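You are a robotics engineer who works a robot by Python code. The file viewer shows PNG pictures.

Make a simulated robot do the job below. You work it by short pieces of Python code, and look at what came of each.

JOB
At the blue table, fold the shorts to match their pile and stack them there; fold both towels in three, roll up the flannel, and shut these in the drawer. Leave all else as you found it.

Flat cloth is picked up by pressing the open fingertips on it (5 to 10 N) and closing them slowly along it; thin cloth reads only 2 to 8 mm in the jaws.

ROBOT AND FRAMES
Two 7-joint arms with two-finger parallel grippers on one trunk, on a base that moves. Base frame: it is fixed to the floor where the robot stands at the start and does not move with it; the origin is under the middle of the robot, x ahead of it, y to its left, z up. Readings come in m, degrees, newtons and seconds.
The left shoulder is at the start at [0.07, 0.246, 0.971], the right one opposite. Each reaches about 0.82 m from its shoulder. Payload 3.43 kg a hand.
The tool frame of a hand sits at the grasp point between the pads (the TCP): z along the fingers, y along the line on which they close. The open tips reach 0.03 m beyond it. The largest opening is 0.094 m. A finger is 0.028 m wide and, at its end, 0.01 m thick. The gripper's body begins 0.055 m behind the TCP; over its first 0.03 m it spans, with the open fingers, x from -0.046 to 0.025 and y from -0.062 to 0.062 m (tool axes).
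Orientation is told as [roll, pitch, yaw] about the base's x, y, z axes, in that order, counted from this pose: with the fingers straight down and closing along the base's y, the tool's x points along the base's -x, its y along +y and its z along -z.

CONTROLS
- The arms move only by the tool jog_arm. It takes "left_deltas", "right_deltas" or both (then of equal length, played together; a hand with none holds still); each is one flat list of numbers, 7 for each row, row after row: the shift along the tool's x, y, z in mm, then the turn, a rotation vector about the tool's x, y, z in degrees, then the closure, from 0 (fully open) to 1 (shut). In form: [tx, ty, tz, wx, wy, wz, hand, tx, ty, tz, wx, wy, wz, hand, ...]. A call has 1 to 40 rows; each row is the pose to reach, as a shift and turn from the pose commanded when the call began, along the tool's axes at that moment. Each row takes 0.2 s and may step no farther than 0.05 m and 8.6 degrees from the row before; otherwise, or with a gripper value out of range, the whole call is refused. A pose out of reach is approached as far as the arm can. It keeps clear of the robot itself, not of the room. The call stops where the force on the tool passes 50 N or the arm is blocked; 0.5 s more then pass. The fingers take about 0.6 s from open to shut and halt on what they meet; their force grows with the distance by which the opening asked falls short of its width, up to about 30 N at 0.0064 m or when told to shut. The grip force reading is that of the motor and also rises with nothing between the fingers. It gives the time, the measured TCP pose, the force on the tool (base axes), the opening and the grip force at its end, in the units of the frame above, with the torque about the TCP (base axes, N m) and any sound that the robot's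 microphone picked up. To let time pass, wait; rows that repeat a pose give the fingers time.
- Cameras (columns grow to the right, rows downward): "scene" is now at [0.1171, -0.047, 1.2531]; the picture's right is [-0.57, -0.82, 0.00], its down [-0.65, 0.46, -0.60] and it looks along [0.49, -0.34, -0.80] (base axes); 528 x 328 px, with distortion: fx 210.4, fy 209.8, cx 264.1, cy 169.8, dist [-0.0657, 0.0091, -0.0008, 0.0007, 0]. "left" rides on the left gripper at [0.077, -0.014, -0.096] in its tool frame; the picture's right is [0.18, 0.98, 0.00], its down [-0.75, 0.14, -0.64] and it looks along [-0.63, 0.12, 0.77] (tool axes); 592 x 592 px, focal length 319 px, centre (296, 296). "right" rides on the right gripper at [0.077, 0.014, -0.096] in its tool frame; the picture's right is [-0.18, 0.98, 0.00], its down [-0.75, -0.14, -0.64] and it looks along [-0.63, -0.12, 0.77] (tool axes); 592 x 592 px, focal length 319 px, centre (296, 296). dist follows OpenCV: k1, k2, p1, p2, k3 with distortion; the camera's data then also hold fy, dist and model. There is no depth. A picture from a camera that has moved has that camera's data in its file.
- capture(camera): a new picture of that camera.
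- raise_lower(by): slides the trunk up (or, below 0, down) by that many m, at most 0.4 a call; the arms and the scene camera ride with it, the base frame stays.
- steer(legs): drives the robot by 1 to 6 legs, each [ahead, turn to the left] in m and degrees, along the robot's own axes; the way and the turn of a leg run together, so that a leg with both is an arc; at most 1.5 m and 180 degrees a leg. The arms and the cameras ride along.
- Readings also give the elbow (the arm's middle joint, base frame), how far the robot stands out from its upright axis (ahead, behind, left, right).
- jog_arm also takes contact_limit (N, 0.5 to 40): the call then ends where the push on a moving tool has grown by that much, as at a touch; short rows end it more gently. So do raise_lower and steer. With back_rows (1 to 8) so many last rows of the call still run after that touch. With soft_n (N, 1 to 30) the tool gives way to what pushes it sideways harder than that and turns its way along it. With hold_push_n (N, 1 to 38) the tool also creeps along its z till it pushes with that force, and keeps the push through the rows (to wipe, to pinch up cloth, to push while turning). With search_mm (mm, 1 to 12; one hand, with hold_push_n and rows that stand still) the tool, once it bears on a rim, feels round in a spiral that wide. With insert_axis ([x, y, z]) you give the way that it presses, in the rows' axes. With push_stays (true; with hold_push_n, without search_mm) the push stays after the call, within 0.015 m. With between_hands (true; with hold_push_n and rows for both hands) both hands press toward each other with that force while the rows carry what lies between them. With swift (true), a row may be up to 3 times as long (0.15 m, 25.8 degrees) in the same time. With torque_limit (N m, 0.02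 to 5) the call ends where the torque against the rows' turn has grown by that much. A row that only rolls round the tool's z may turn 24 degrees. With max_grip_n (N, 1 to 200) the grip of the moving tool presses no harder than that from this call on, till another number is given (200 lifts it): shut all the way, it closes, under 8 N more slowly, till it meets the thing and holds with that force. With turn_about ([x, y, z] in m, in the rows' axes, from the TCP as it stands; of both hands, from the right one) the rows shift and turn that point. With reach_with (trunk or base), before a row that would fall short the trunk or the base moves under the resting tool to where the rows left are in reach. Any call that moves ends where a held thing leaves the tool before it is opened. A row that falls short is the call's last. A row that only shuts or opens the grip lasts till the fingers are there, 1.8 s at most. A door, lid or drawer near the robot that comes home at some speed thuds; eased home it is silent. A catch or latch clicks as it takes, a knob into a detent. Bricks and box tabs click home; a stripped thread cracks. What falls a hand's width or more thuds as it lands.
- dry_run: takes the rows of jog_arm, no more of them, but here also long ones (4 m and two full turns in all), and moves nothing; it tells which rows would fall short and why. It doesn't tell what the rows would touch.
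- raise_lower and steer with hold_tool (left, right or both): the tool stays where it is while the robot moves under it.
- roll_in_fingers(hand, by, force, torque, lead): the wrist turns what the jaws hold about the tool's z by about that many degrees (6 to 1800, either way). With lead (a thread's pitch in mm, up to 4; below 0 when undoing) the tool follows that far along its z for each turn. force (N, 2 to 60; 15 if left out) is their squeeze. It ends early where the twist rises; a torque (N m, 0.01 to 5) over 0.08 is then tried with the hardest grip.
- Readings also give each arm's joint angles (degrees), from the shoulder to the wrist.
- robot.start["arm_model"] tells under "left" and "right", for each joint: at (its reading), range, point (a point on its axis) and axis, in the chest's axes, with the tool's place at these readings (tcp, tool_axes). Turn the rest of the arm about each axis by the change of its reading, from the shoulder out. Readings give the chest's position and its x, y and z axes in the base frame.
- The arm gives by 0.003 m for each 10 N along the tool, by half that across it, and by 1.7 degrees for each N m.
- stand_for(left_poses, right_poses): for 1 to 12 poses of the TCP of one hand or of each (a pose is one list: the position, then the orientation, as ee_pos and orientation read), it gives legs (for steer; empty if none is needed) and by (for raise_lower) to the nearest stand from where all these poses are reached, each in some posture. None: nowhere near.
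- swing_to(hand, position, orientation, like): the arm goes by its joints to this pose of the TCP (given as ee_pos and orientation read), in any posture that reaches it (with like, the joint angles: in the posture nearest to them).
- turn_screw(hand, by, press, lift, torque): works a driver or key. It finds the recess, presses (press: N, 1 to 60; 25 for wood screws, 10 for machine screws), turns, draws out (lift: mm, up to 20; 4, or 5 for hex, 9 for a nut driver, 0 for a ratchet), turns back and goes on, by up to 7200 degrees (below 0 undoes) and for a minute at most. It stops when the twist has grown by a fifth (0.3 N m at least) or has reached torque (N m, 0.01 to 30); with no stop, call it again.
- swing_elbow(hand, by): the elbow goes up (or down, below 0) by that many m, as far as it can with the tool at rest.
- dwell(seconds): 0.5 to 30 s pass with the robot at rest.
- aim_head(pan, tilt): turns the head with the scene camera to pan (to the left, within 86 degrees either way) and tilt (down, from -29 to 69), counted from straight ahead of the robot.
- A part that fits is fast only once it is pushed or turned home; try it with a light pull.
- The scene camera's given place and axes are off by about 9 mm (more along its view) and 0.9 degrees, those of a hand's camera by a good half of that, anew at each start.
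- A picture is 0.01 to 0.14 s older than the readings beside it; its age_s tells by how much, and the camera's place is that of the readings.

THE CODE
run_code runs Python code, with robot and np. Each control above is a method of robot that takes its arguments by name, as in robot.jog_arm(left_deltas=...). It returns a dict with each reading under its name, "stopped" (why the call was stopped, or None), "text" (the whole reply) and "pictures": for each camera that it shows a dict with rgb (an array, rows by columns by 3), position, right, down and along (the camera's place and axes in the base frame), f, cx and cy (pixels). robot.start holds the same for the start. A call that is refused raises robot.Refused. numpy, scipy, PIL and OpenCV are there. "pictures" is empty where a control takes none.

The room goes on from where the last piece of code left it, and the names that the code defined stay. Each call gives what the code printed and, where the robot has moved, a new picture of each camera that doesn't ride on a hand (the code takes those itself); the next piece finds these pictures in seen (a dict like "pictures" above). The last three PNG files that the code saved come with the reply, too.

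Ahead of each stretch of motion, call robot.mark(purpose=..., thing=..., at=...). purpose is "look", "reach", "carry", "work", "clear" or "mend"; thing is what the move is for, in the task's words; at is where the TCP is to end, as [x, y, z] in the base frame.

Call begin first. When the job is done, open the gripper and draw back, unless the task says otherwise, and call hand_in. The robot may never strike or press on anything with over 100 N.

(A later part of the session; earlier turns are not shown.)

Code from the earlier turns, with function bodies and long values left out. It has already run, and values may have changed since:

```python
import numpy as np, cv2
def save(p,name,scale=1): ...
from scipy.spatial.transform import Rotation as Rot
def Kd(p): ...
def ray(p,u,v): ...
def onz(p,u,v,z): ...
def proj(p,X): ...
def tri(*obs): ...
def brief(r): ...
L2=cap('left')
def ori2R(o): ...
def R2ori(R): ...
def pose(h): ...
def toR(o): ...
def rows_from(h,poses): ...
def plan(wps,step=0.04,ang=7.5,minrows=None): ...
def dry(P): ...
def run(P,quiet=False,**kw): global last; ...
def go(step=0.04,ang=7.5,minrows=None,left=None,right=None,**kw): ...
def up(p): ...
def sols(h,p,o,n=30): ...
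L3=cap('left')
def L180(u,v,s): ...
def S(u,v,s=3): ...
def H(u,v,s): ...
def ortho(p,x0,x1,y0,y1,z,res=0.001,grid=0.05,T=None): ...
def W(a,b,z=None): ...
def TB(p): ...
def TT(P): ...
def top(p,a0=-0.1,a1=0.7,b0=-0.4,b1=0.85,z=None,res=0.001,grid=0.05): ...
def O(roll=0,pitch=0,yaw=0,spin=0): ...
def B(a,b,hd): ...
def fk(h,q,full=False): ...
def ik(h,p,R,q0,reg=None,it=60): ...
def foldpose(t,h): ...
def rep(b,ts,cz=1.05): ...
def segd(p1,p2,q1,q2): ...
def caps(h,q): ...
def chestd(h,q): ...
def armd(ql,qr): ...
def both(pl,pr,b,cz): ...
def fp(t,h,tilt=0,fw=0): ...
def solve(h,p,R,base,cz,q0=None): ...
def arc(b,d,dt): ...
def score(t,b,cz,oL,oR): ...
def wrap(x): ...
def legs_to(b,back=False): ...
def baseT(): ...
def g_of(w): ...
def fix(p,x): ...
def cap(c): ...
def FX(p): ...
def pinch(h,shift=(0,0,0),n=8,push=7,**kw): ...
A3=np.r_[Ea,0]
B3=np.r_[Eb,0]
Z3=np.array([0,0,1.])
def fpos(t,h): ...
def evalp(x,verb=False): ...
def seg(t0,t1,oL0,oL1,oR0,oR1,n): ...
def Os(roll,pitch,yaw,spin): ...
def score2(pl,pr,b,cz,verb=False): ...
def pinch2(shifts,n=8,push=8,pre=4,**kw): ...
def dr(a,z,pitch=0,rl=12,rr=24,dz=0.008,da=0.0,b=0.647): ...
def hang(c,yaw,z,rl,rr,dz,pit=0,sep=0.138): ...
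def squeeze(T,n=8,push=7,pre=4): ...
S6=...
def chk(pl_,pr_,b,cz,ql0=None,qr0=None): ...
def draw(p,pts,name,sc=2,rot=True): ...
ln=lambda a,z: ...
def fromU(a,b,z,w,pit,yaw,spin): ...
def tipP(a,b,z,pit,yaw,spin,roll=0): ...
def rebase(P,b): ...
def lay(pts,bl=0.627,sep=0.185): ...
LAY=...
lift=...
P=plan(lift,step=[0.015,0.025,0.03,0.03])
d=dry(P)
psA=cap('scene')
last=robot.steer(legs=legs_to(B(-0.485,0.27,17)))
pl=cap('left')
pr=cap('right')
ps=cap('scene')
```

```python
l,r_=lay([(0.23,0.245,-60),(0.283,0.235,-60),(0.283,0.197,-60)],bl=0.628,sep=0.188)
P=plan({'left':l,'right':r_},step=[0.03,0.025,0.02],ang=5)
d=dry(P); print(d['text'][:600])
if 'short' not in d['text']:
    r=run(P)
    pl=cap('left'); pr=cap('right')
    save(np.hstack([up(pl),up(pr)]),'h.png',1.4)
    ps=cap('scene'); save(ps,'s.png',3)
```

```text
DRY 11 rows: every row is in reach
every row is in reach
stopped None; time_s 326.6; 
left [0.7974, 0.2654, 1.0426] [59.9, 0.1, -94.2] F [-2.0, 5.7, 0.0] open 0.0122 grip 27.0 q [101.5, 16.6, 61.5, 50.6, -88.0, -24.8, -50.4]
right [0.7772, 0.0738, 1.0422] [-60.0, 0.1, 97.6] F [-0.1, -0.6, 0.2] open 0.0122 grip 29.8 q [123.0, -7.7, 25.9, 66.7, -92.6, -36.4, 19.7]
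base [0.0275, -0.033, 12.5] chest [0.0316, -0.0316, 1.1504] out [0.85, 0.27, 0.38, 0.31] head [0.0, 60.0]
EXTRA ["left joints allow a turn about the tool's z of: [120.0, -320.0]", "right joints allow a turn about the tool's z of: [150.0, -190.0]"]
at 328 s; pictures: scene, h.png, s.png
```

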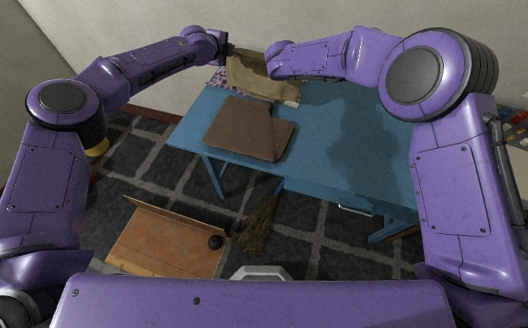

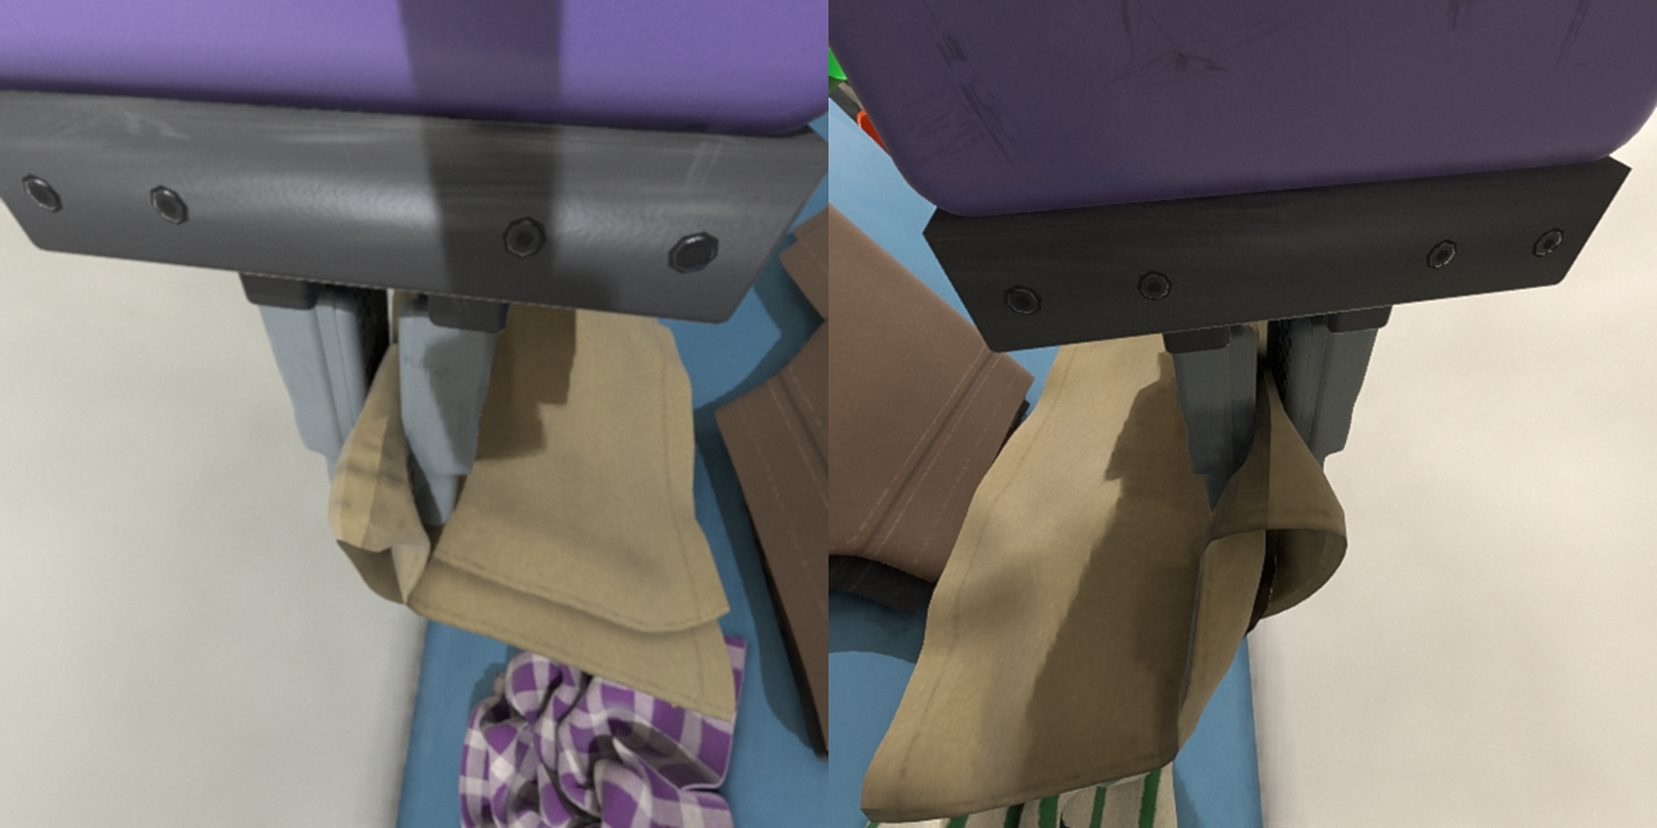

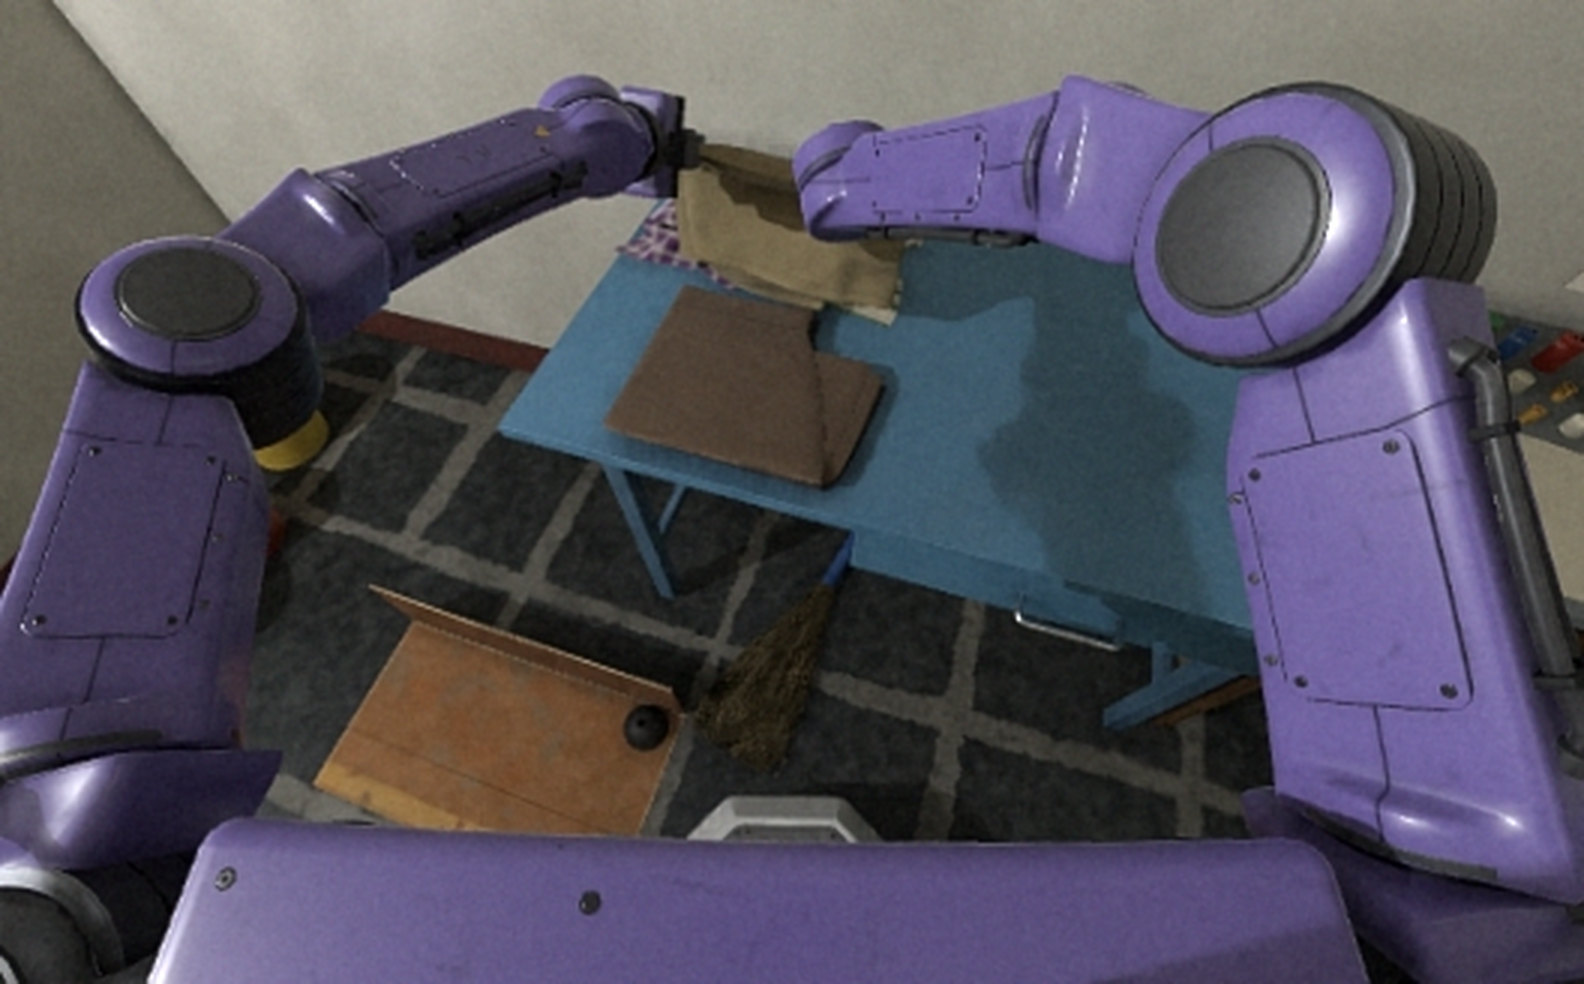

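```python
ps=cap('scene'); pl=cap('left'); pr=cap('right')
im=ps['rgb'][35:125,195:315]
save(im,'c.png',10)
for nm,a,b in [('waist L',(730,720),(722,281)),('hem L',(729,609),(683,259))]:
    X,e=tri((pl,*H(*a,1.4)),(ps,*S(*b))); print(nm,TB(X),e)
X,e=tri((pr,*H(862-829,810,1.4)),(ps,*S(893,310))); print('hem R',TB(X),e)
X,e=tri((pl,*H(715,411,1.4)),(ps,*S(812,312))); print('pile waist R',TB(X),e)
X,e=tri((pr,*H(1034-829,377,1.4)),(ps,*S(682,287))); print('pile waist L',TB(X),e)
```

```text
waist L [0.3415 0.6402 0.7925] [0.0026733844520142186, 0.0026733844520142568]
hem L [0.2527 0.6397 0.9083] [0.009479143386871097, 0.009479143386871274]
hem R [0.2789 0.3738 0.8665] [0.003098194697645268, 0.0030981946976453515]
pile waist R [0.2828 0.4799 0.8283] [4.6180510024010996e-05, 4.618051002383269e-05]
pile waist L [0.2836 0.6742 0.8217] [0.0005307904525273081, 0.0005307904525271115]
at 329 s; pictures: c.png
```

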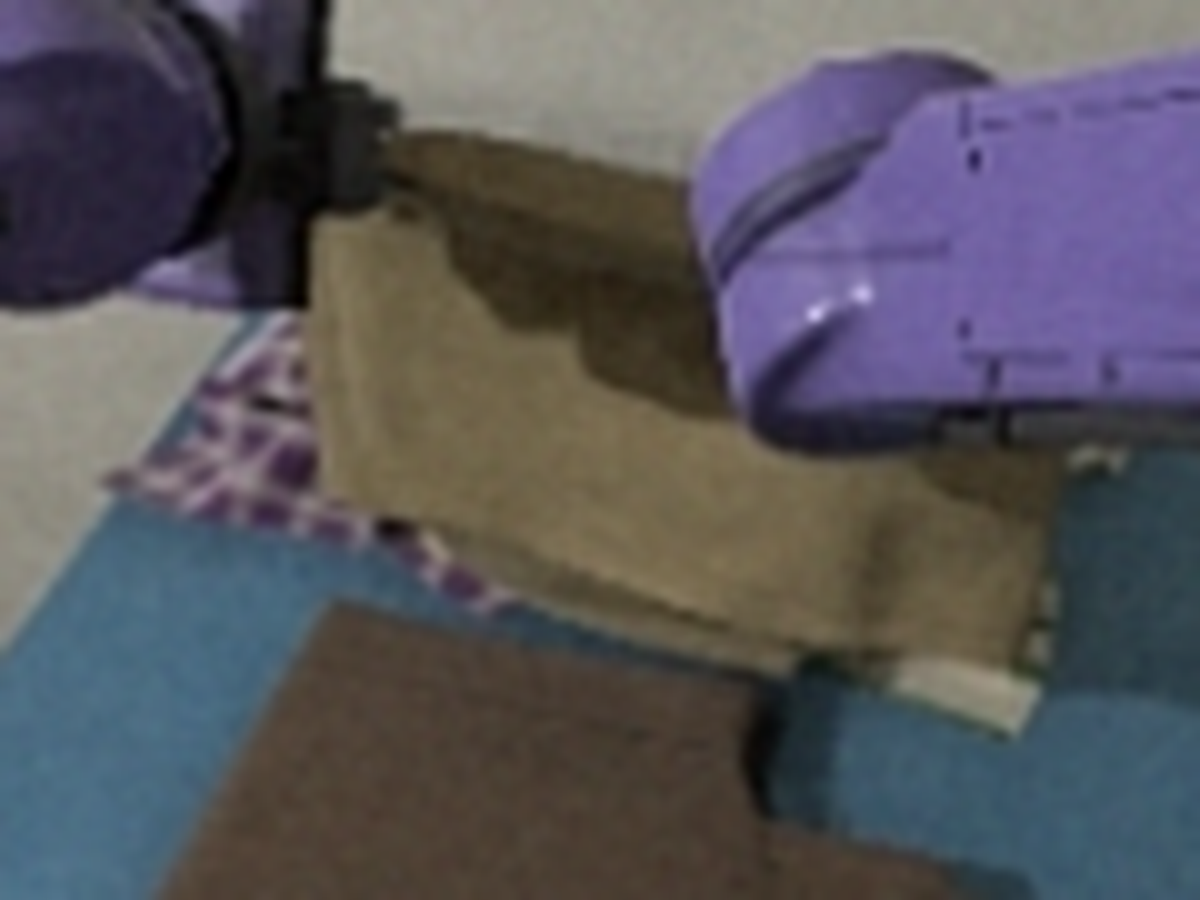

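```python
l,r_=lay([(0.277,0.186,-60),(0.245,0.18,-60),(0.215,0.16,-60),(0.175,0.138,-60),(0.128,0.10,-60),(0.095,0.058,-62)],bl=0.629,sep=0.188)
P=plan({'left':l,'right':r_},step=0.02,ang=5)
d=dry(P); print(d['text'][:600])
if 'short' not in d['text']:
    r=run(P)
    pl=cap('left'); pr=cap('right')
    save(np.hstack([up(pl),up(pr)]),'h.png',1.4)
    ps=cap('scene'); save(top(ps,-0.1,0.45,0.25,0.8,z=0.84,res=0.0007),'t.png',1.3)
```

```text
DRY 15 rows: every row is in reach
every row is in reach
stopped None; time_s 333.1; 
left [0.6097, 0.282, 0.9018] [62.1, -0.2, -94.4] F [-1.8, 6.2, 0.6] open 0.0122 grip 27.0 q [85.6, 52.4, 69.1, 103.8, -162.8, -38.7, 10.1]
right [0.5891, 0.0894, 0.9022] [-62.1, -0.1, 97.7] F [0.3, -1.4, 0.9] open 0.0122 grip 29.8 q [117.5, -10.3, 35.8, 99.4, -114.9, -73.2, 72.2]
base [0.0275, -0.033, 12.5] chest [0.0317, -0.0317, 1.1512] out [0.67, 0.27, 0.53, 0.31] head [0.0, 60.0]
EXTRA ["left joints allow a turn about the tool's z of: [180.0, -220.0]", "right joints allow a turn about the tool's z of: [160.0, -50.0]"]
at 333 s; pictures: scene, h.png, t.png
```

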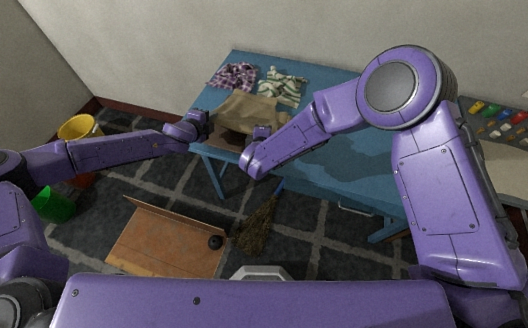

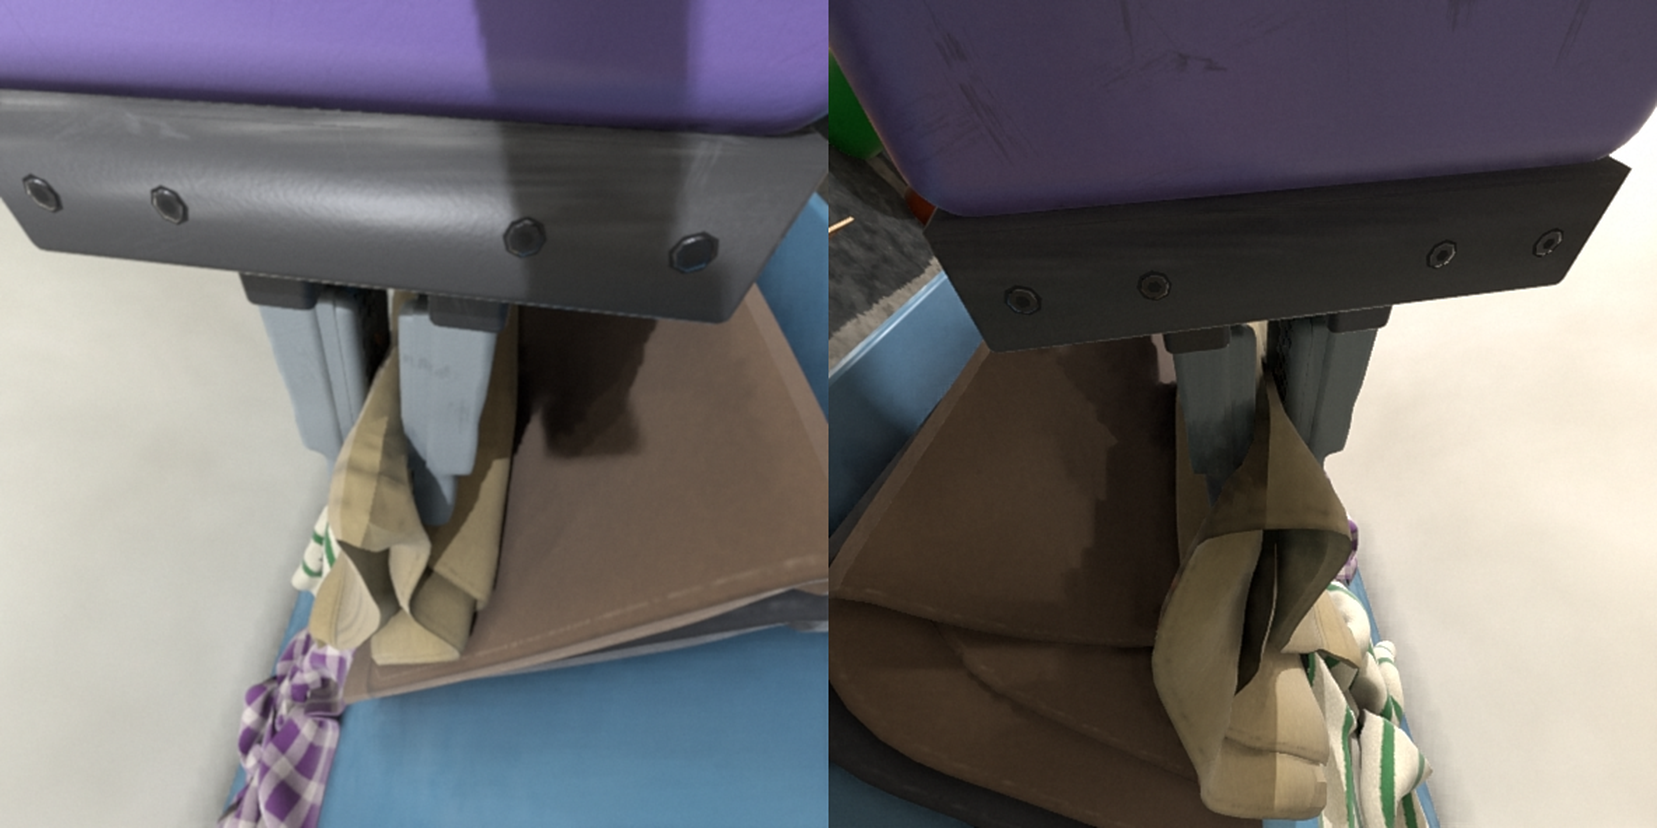

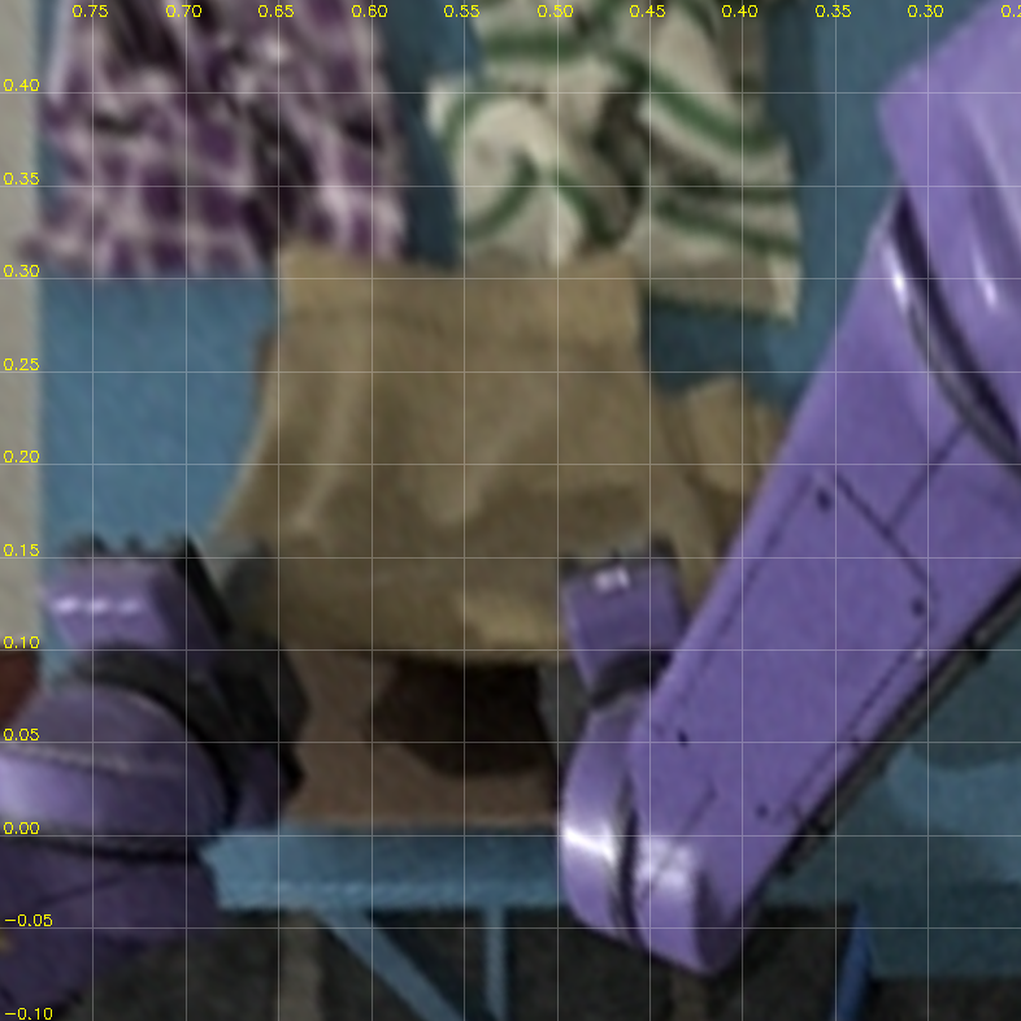

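```python
a=up(pl)[340:540,190:390]; b=up(pr)[392:592,215:415]
save(np.hstack([a,b]),'h.png',4.5)
for nm,uv in [('l1',(375,660)),('l2',(460,655)),('l3',(480,605)),('l4',(310,632))]:
    print(nm,TB(onz(pl,*H(*uv,1.4),0.832)))
for nm,uv in [('r1',(1205-829,805)),('r2',(1325-829,810)),('r3',(1360-829,662))]:
    print(nm,TB(onz(pr,*H(*uv,1.4),0.828)))
```

```text
l1 [0.2332 0.6538 0.832 ]
l2 [0.1471 0.6602 0.832 ]
l3 [0.1362 0.6433 0.832 ]
l4 [0.3941 0.6168 0.832 ]
r1 [0.1518 0.3716 0.828 ]
r2 [0.2607 0.3817 0.828 ]
r3 [0.4051 0.4952 0.828 ]
at 333 s; pictures: h.png
```

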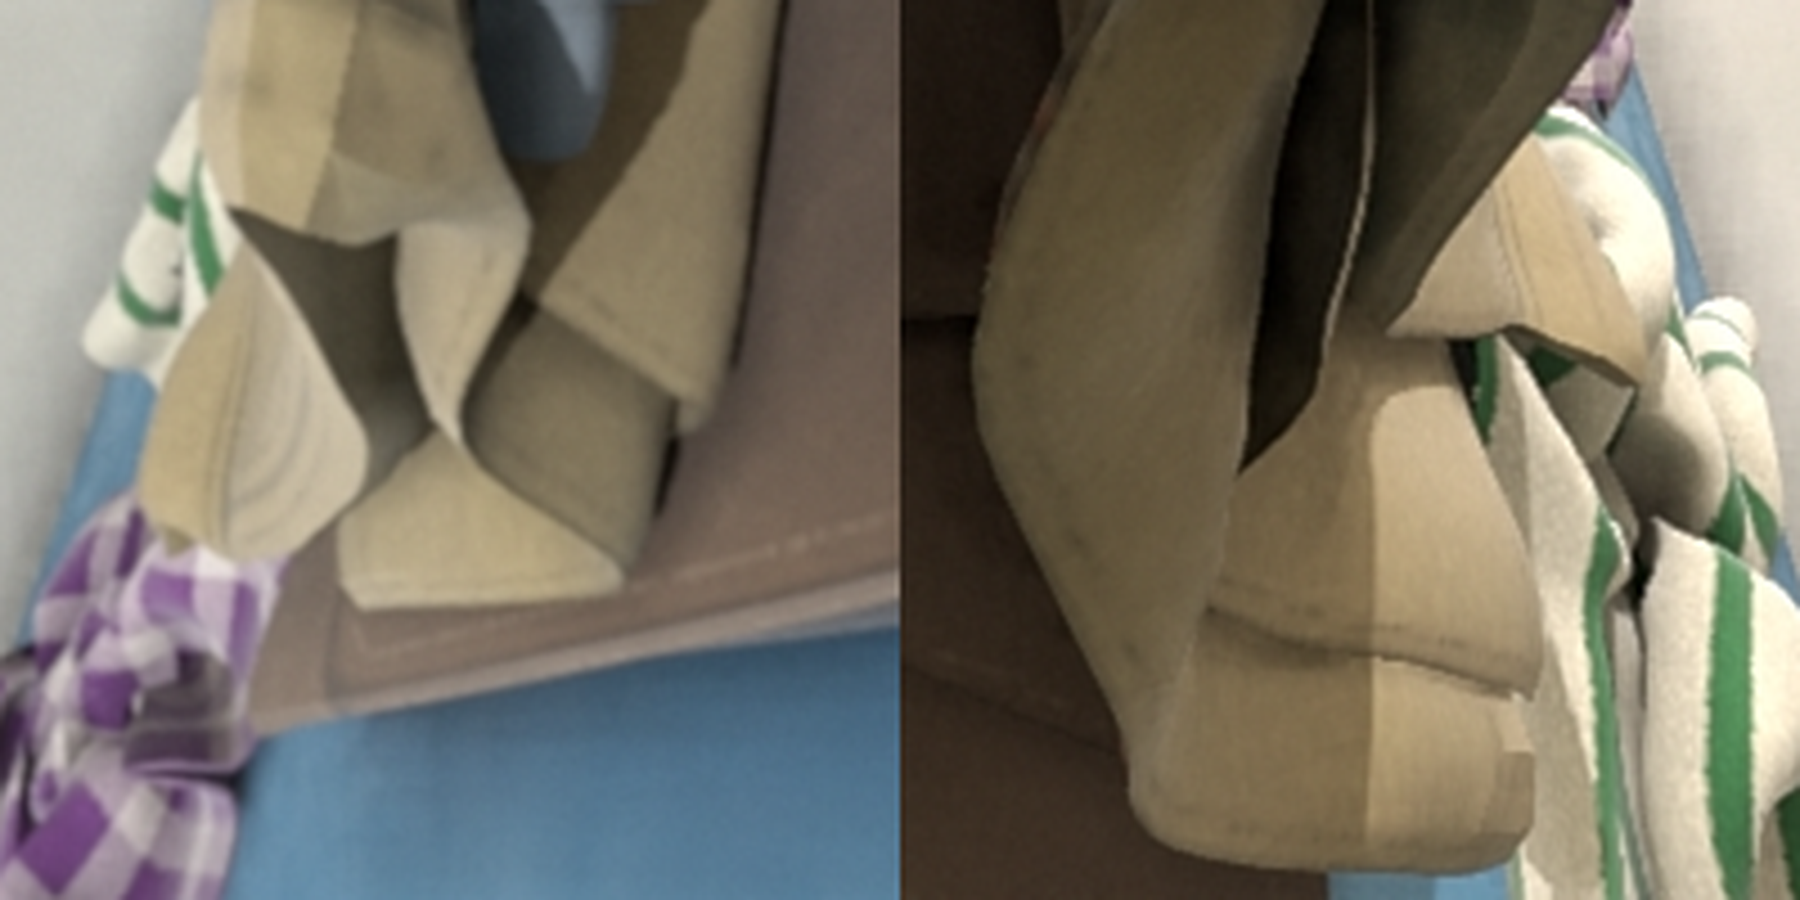

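```python
l,r_=lay([(0.076,0.032,-64),(0.064,0.018,-66)],bl=0.629,sep=0.188)
def opened(x,w,da=0,dz=0,db=0):
    p,R,g=x; n=R[:,1]*np.sign(R[2,1]); return (p+n*(w-0.012)/2+A3*da+Z3*dz+B3*db,R,g_of(w))
P=plan({'left':l,'right':r_},step=0.015,ang=5)
P2={'left':[opened(l[-1],0.04),opened(l[-1],0.04,-0.065,-0.002),opened(l[-1],0.04,-0.11,0.0)],'right':[opened(r_[-1],0.04),opened(r_[-1],0.04,-0.065,-0.002,-0.008),opened(r_[-1],0.04,-0.11,0.0,-0.015)]}
d=dry({h:P[h]+P2[h] for h in P}); print(d['text'][:600])
if 'short' not in d['text']:
    r=run(P)
    robot.mark(purpose='clear',thing='folded shorts on the pile',at=[float(x) for x in W(-0.07,0.53,0.87)])
    r=run(plan(P2,step=[0.01,0.018,0.03],minrows=[3,3,2]))
    pl=cap('left'); pr=cap('right')
    save(np.hstack([up(pl),up(pr)]),'h.png',1.4)
    ps=cap('scene'); save(top(ps,-0.1,0.45,0.25,0.8,z=0.845,res=0.0007),'t.png',1.3)
```

```text
DRY 8 rows: left hand would fall short: row 8 (row 8: joint 3, 5 at its end (1 is at the shoulder); short by 0.047 m and 1.0 degrees; another posture of the arm reaches the last pose; with reach_with the robot looks for a place from which the rows are in reach)
left hand would fall short: row 8 (row 8: joint 3, 5 at its end (1 is at the shoulder); short by 0.047 m and 1.0 degrees; another posture of the arm reaches the last pose; with reach_with the robot looks for a place from which the rows are in reach)
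at 333 s; pictures: scene
```

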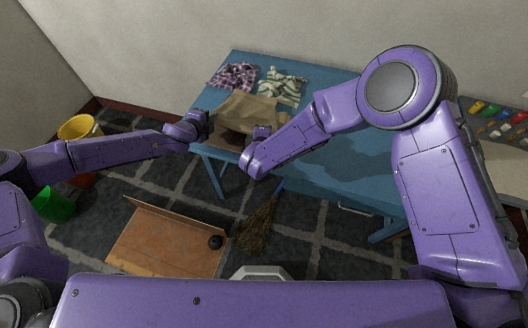

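```python
P2={'left':[opened(l[-1],0.04),opened(l[-1],0.04,-0.068,-0.002)],'right':[opened(r_[-1],0.04),opened(r_[-1],0.04,-0.068,-0.002,-0.008)]}
PP=plan({'left':l+P2['left'],'right':r_+P2['right']},step=[0.015,0.015,0.01,0.018],ang=5,minrows=[1,1,3,3])
d=dry(PP); print(d['text'][:600])
if 'short' not in d['text']:
    r=run(P)
    robot.mark(purpose='clear',thing='folded shorts on the pile',at=[float(x) for x in W(-0.03,0.53,0.87)])
    r=run(plan(P2,step=[0.01,0.018],minrows=[3,3]))
    pl=cap('left'); pr=cap('right')
    save(np.hstack([up(pl),up(pr)]),'h.png',1.4)
    ps=cap('scene'); save(top(ps,-0.1,0.45,0.25,0.8,z=0.845,res=0.0007),'t.png',1.3)
```

```text
DRY 12 rows: left hand would fall short: row 12 (row 12: joint 3, 5 at its end (1 is at the shoulder); short by 0.01 m and 1.0 degrees; another posture of the arm reaches the last pose; with reach_with the robot looks for a place from which the rows are in reach)
left hand would fall short: row 12 (row 12: joint 3, 5 at its end (1 is at the shoulder); short by 0.01 m and 1.0 degrees; another posture of the arm reaches the last pose; with reach_with the robot looks for a place from which the rows are in reach)
at 333 s; pictures: scene
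```

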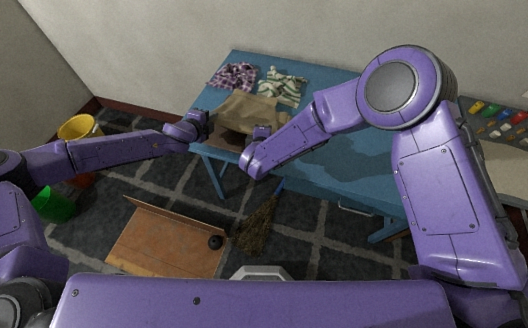

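```python
def lowP(a,b,z,w,pit,yaw,spin):
    "pose from the lower finger's inner tip"
    R=O(0,pit,yaw,spin); n=R[:,1]*np.sign(R[2,1]); return (W(a,b,z)-0.03*R[:,2]+w/2*n,R,g_of(w))
ok=None
for pf,pw,yl in [(-63,-58,0),(-62,-54,0),(-62,-55,-8),(-62,-55,8),(-60,-50,0)]:
    l,r_=lay([(0.076,0.032,pf),(0.064,0.018,pf)],bl=0.629,sep=0.188)
    P2={'left':[lowP(0.064,0.629,0.8425,0.04,pf,0,-90),lowP(-0.012,0.629,0.8425,0.04,pw,yl,-90)],'right':[lowP(0.058,0.441,0.8425,0.04,pf,12,90),lowP(-0.016,0.432,0.8425,0.04,pw,12,90)]}
    PP=plan({'left':l+P2['left'],'right':r_+P2['right']},step=[0.015,0.015,0.01,0.018],ang=5,minrows=[1,1,3,3])
    d=dry(PP); print(pf,pw,yl,d['text'][:200])
    if 'short' not in d['text']: ok=True; break
if ok:
    r=run(plan({'left':l,'right':r_},step=0.015,ang=5))
    robot.mark(purpose='clear',thing='folded shorts on the pile',at=[float(x) for x in W(-0.03,0.53,0.87)])
    r=run(plan(P2,step=[0.01,0.018],minrows=[3,3]))
    pl=cap('left'); pr=cap('right')
    save(np.hstack([up(pl),up(pr)]),'h.png',1.4)
    ps=cap('scene'); save(top(ps,-0.1,0.45,0.25,0.8,z=0.845,res=0.0007),'t.png',1.3)
```

```text
DRY 13 rows: every row is in reach
-63 -58 0 every row is in reach
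stopped None; time_s 335.5; 
left [0.5783, 0.2843, 0.861] [63.0, 0.0, -94.9] F [-1.4, 6.2, 0.6] open 0.0122 grip 27.8 q [37.5, 53.6, 118.3, 106.2, -163.6, -39.7, -19.0]
right [0.5579, 0.0909, 0.8611] [-63.0, 0.0, 97.7] F [1.2, -0.9, 1.0] open 0.0122 grip 30.2 q [109.7, -11.7, 36.3, 99.3, -116.3, -82.6, 78.7]
base [0.0275, -0.033, 12.5] chest [0.0316, -0.0313, 1.1514] out [0.64, 0.27, 0.54, 0.31] head [0.0, 60.0]
EXTRA ["left joints allow a turn about the tool's z of: [150.0, -220.0]", "right joints allow a turn about the tool's z of: [140.0, -50.0]"]
stopped None; time_s 337.9; 
left [0.5107, 0.2884, 0.8764] [58.0, 0.1, -93.8] F [-1.9, 6.5, 0.7] open 0.0401 grip 0.0 q [35.3, 65.6, 118.1, 121.7, -157.2, -47.8, -14.2]
right [0.4921, 0.0896, 0.8759] [-57.9, 0.2, 97.3] F [0.4, -1.9, 1.2] open 0.0398 grip 0.0 q [112.0, -9.3, 44.5, 109.5, -107.9, -90.7, 79.9]
base [0.0275, -0.033, 12.5] chest [0.0313, -0.0315, 1.1505] out [0.58, 0.27, 0.57, 0.31] head [0.0, 60.0]
EXTRA ["left joints allow a turn about the tool's z of: [170.0, -200.0]", "right joints allow a turn about the tool's z of: [150.0, -100.0]"]
at 338 s; pictures: scene, h.png, t.png
```

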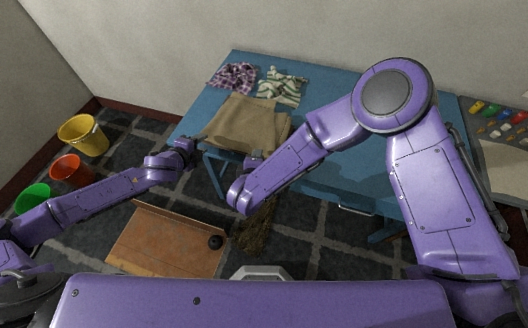

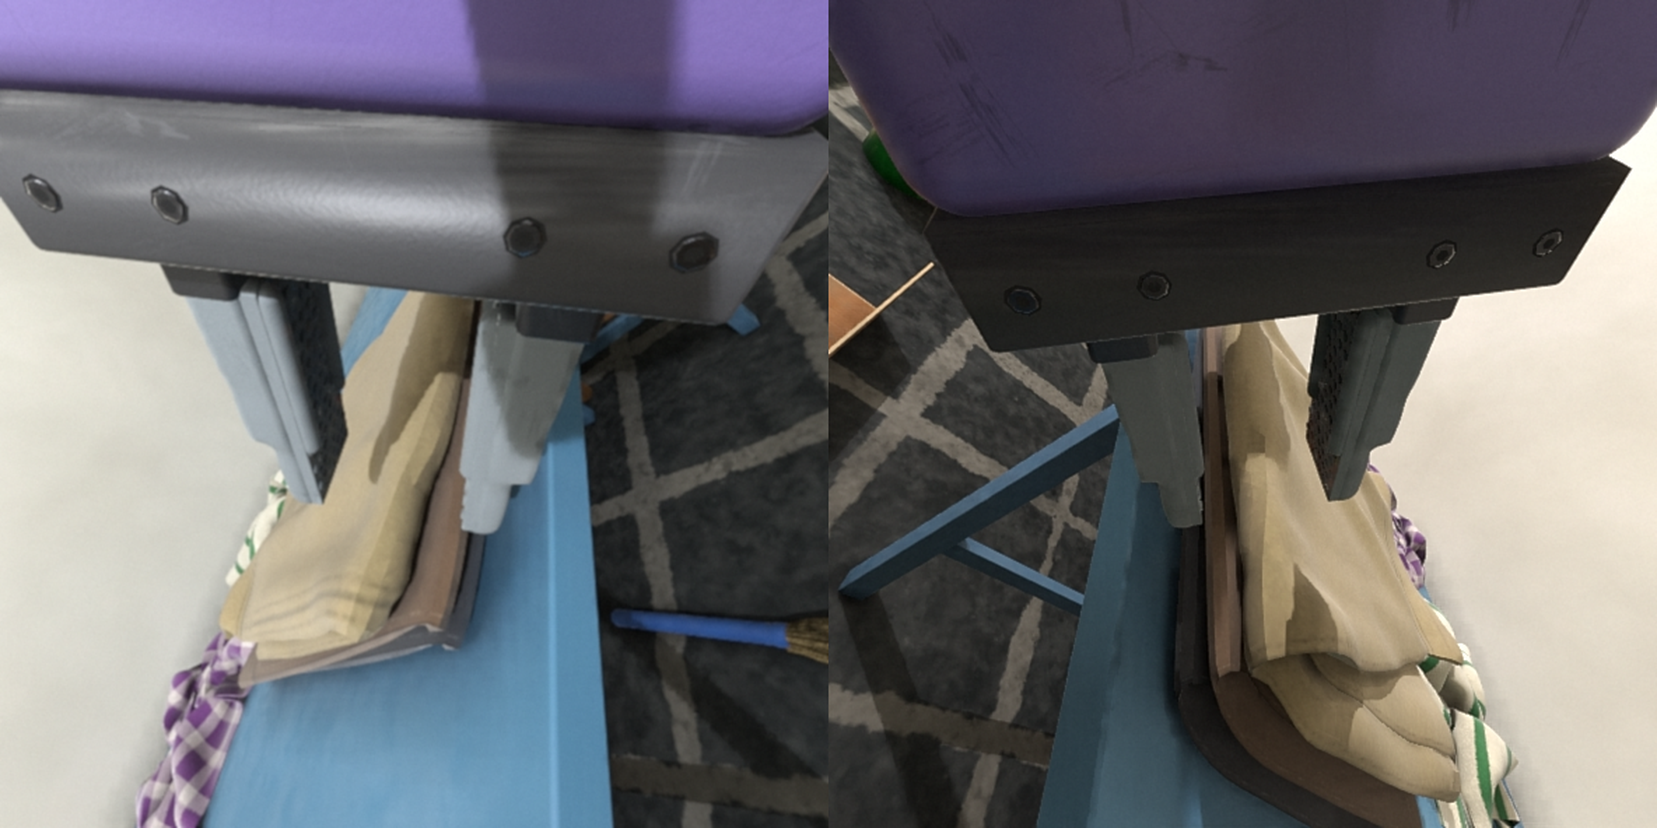

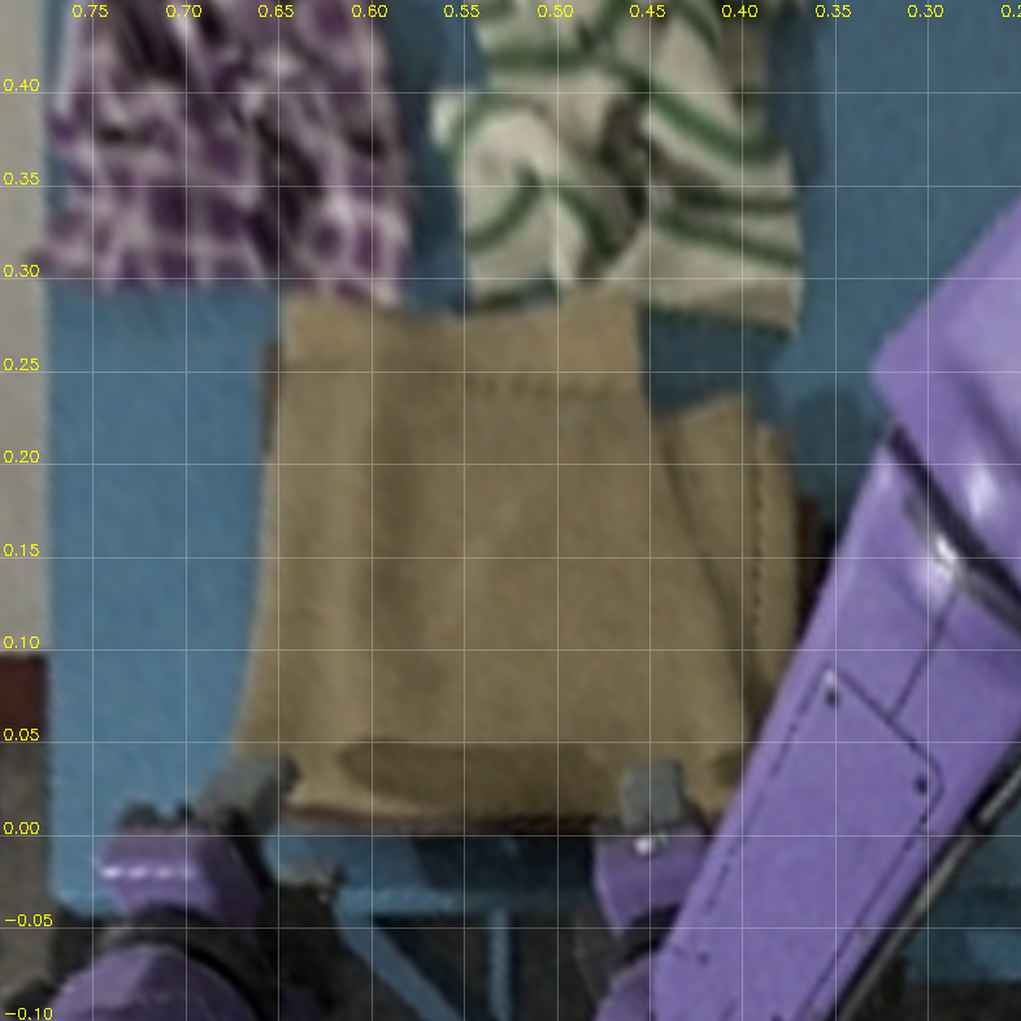

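```python
ims=[top(p,0.27,0.65,0.3,0.85,z=0.81,res=0.0007) for p in (ps,S6,L3,L2)]
save(np.vstack([np.hstack(ims[:2]),np.hstack(ims[2:])]),'t.png',1)
```

```text
at 338 s; pictures: t.png
```

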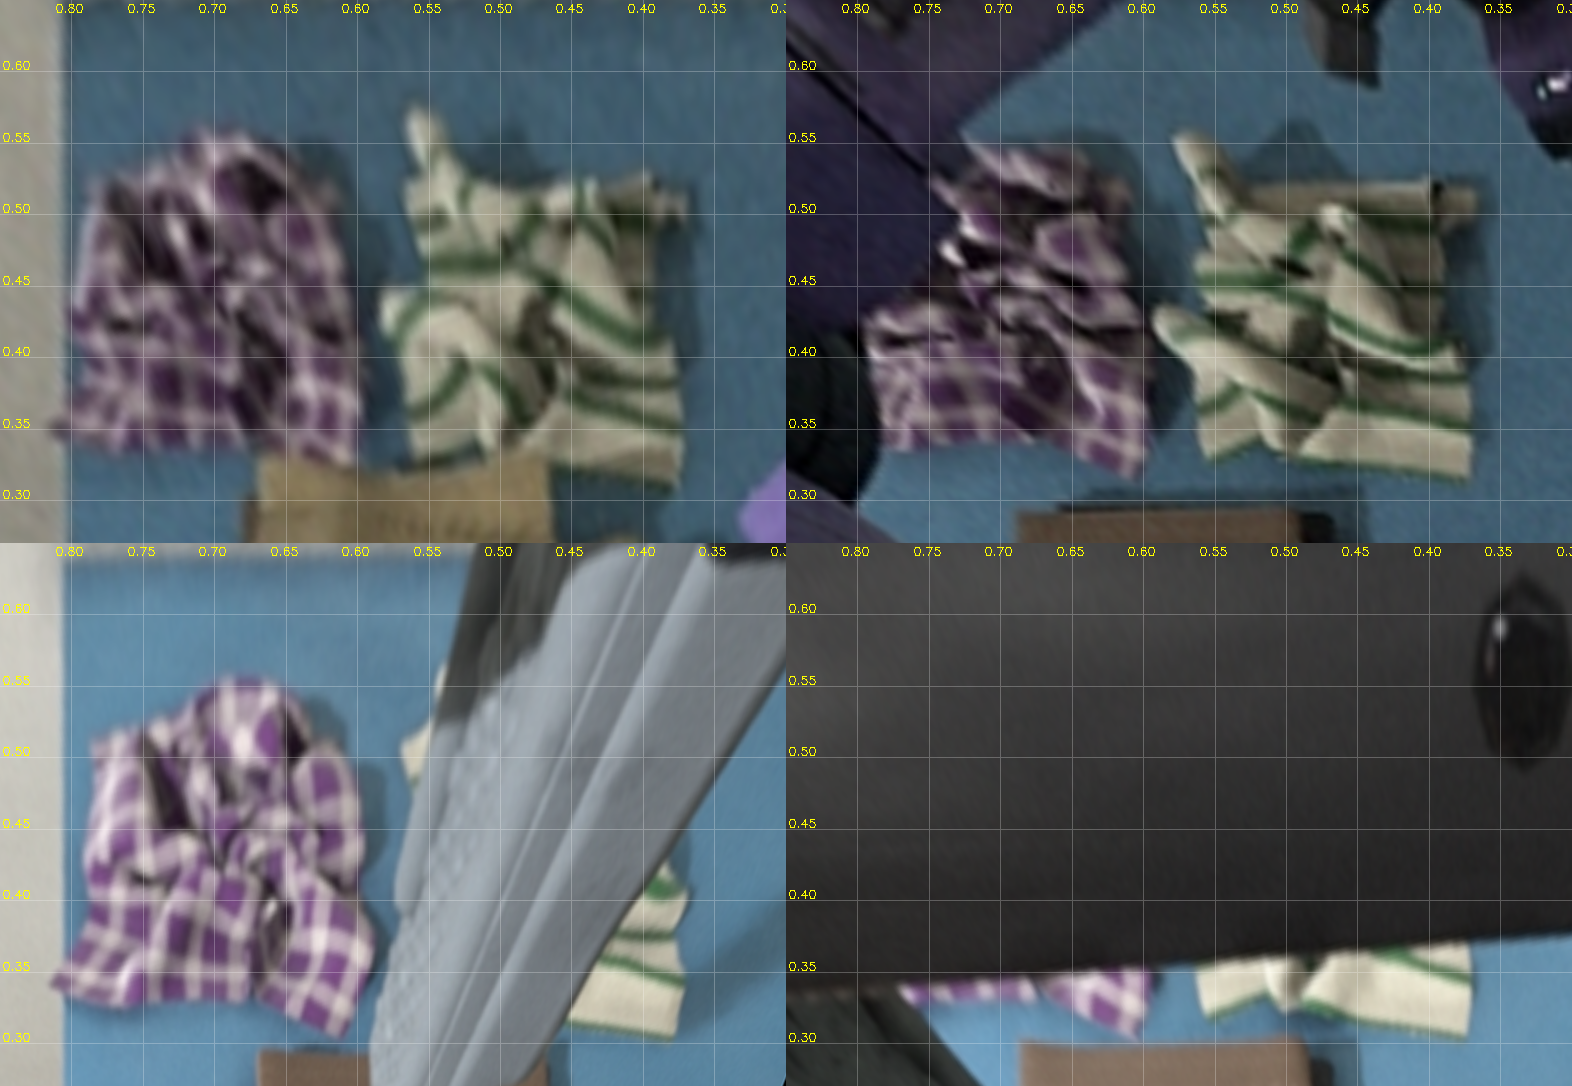

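```python
def body(x,y,b=None):
    b=baseT() if b is None else b; t=np.radians(b[2]); return (b[0]+x*np.cos(t)-y*np.sin(t),b[1]+x*np.sin(t)+y*np.cos(t))
robot.mark(purpose='reach',thing='green-striped towel (corner)',at=[float(x) for x in W(0.335,0.39,0.84)])
hd=baseT()[2]
P=plan({'left':[(W(-0.01,0.63,0.95),O(0,-40,5,-90),g_of(0.05)),(W(*body(0.52,0.24),1.0),O(0,-12,hd-10,-90),g_of(0.05))],
        'right':[(W(-0.01,0.41,0.95),O(0,-40,10,90),g_of(0.05)),(W(*body(0.52,-0.02),1.0),O(10,-15,hd-15,90),g_of(0.05))]},step=0.04,ang=8)
d=dry(P); print(d['text'][:400])
b0=baseT(); tgt=np.array([-0.158,0.035]); v=tgt-b0[:2]; ch=np.linalg.norm(v); an=np.degrees(np.arctan2(v[1],v[0]))
dt=52; L=ch/np.sinc(np.radians(dt)/2/np.pi)
legs=[[0.0,float(an-dt/2-b0[2])],[float(L),float(dt)],[0.0,float(28-(an+dt/2))]]
print(legs)
b1=(b0[0],b0[1],an-dt/2)
print([round(min(np.hypot(*(np.array(arc(b1,L*t,dt*t)[:2])-q)) for q in [np.array([-0.19,0.41]),np.array([-0.15,0.385]),np.array([-0.05,0.367])]),3) for t in np.linspace(0,1,9)])
if 'short' not in d['text']:
    run(P)
    last=robot.steer(legs=legs); brief(last); print(baseT())
    pl=cap('left'); pr=cap('right'); ps=cap('scene')
    save(np.hstack([up(pl),up(pr)]),'h.png',1.4)
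    save(ps,'s.png',3)
```

```text
DRY 7 rows: every row is in reach
every row is in reach
[[0.0, -78.69961297346973], [0.41695287400765113, 52.0], [0.0, 37.79961297346972]]
[np.float64(0.326), np.float64(0.325), np.float64(0.326), np.float64(0.329), np.float64(0.335), np.float64(0.336), np.float64(0.338), np.float64(0.343), np.float64(0.349)]
stopped None; time_s 340.5; 
left [0.4839, 0.3137, 0.999] [12.2, 0.1, -87.9] F [-0.6, 1.4, 0.2] open 0.05 grip 0.0 q [72.7, 57.2, 115.7, 109.8, -64.7, -115.2, -13.6]
right [0.5401, 0.0602, 0.9996] [-15.2, -10.1, 90.4] F [0.3, -0.4, 0.4] open 0.05 grip 0.0 q [118.8, 22.6, 63.5, 101.6, -61.6, -71.1, 18.4]
base [0.0275, -0.033, 12.5] chest [0.0313, -0.0315, 1.1503] out [0.56, 0.27, 0.55, 0.4] head [0.0, 60.0]
EXTRA ["left joints allow a turn about the tool's z of: [170.0, -190.0]", "right joints allow a turn about the tool's z of: [210.0, -200.0]"]
stopped None; time_s 348.5; 
left [0.7214, 0.1312, 0.999] [12.2, 0.0, -77.1] F [-1.2, 1.4, 0.6] open 0.05 grip 0.0 q [71.4, 56.7, 117.2, 109.6, -64.8, -116.0, -13.3]
right [0.8235, -0.1073, 0.9993] [-15.2, -10.1, 101.3] F [0.7, -0.8, 1.0] open 0.05 grip 0.1 q [118.1, 22.8, 64.1, 101.6, -62.1, -71.7, 18.7]
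base [0.343, -0.2931, 23.4] chest [0.341, -0.293, 1.1512] out [0.56, 0.27, 0.55, 0.4] head [0.0, 60.0]
[-0.1502  0.0355 27.8   ]
at 349 s; pictures: scene, h.png, s.png
```

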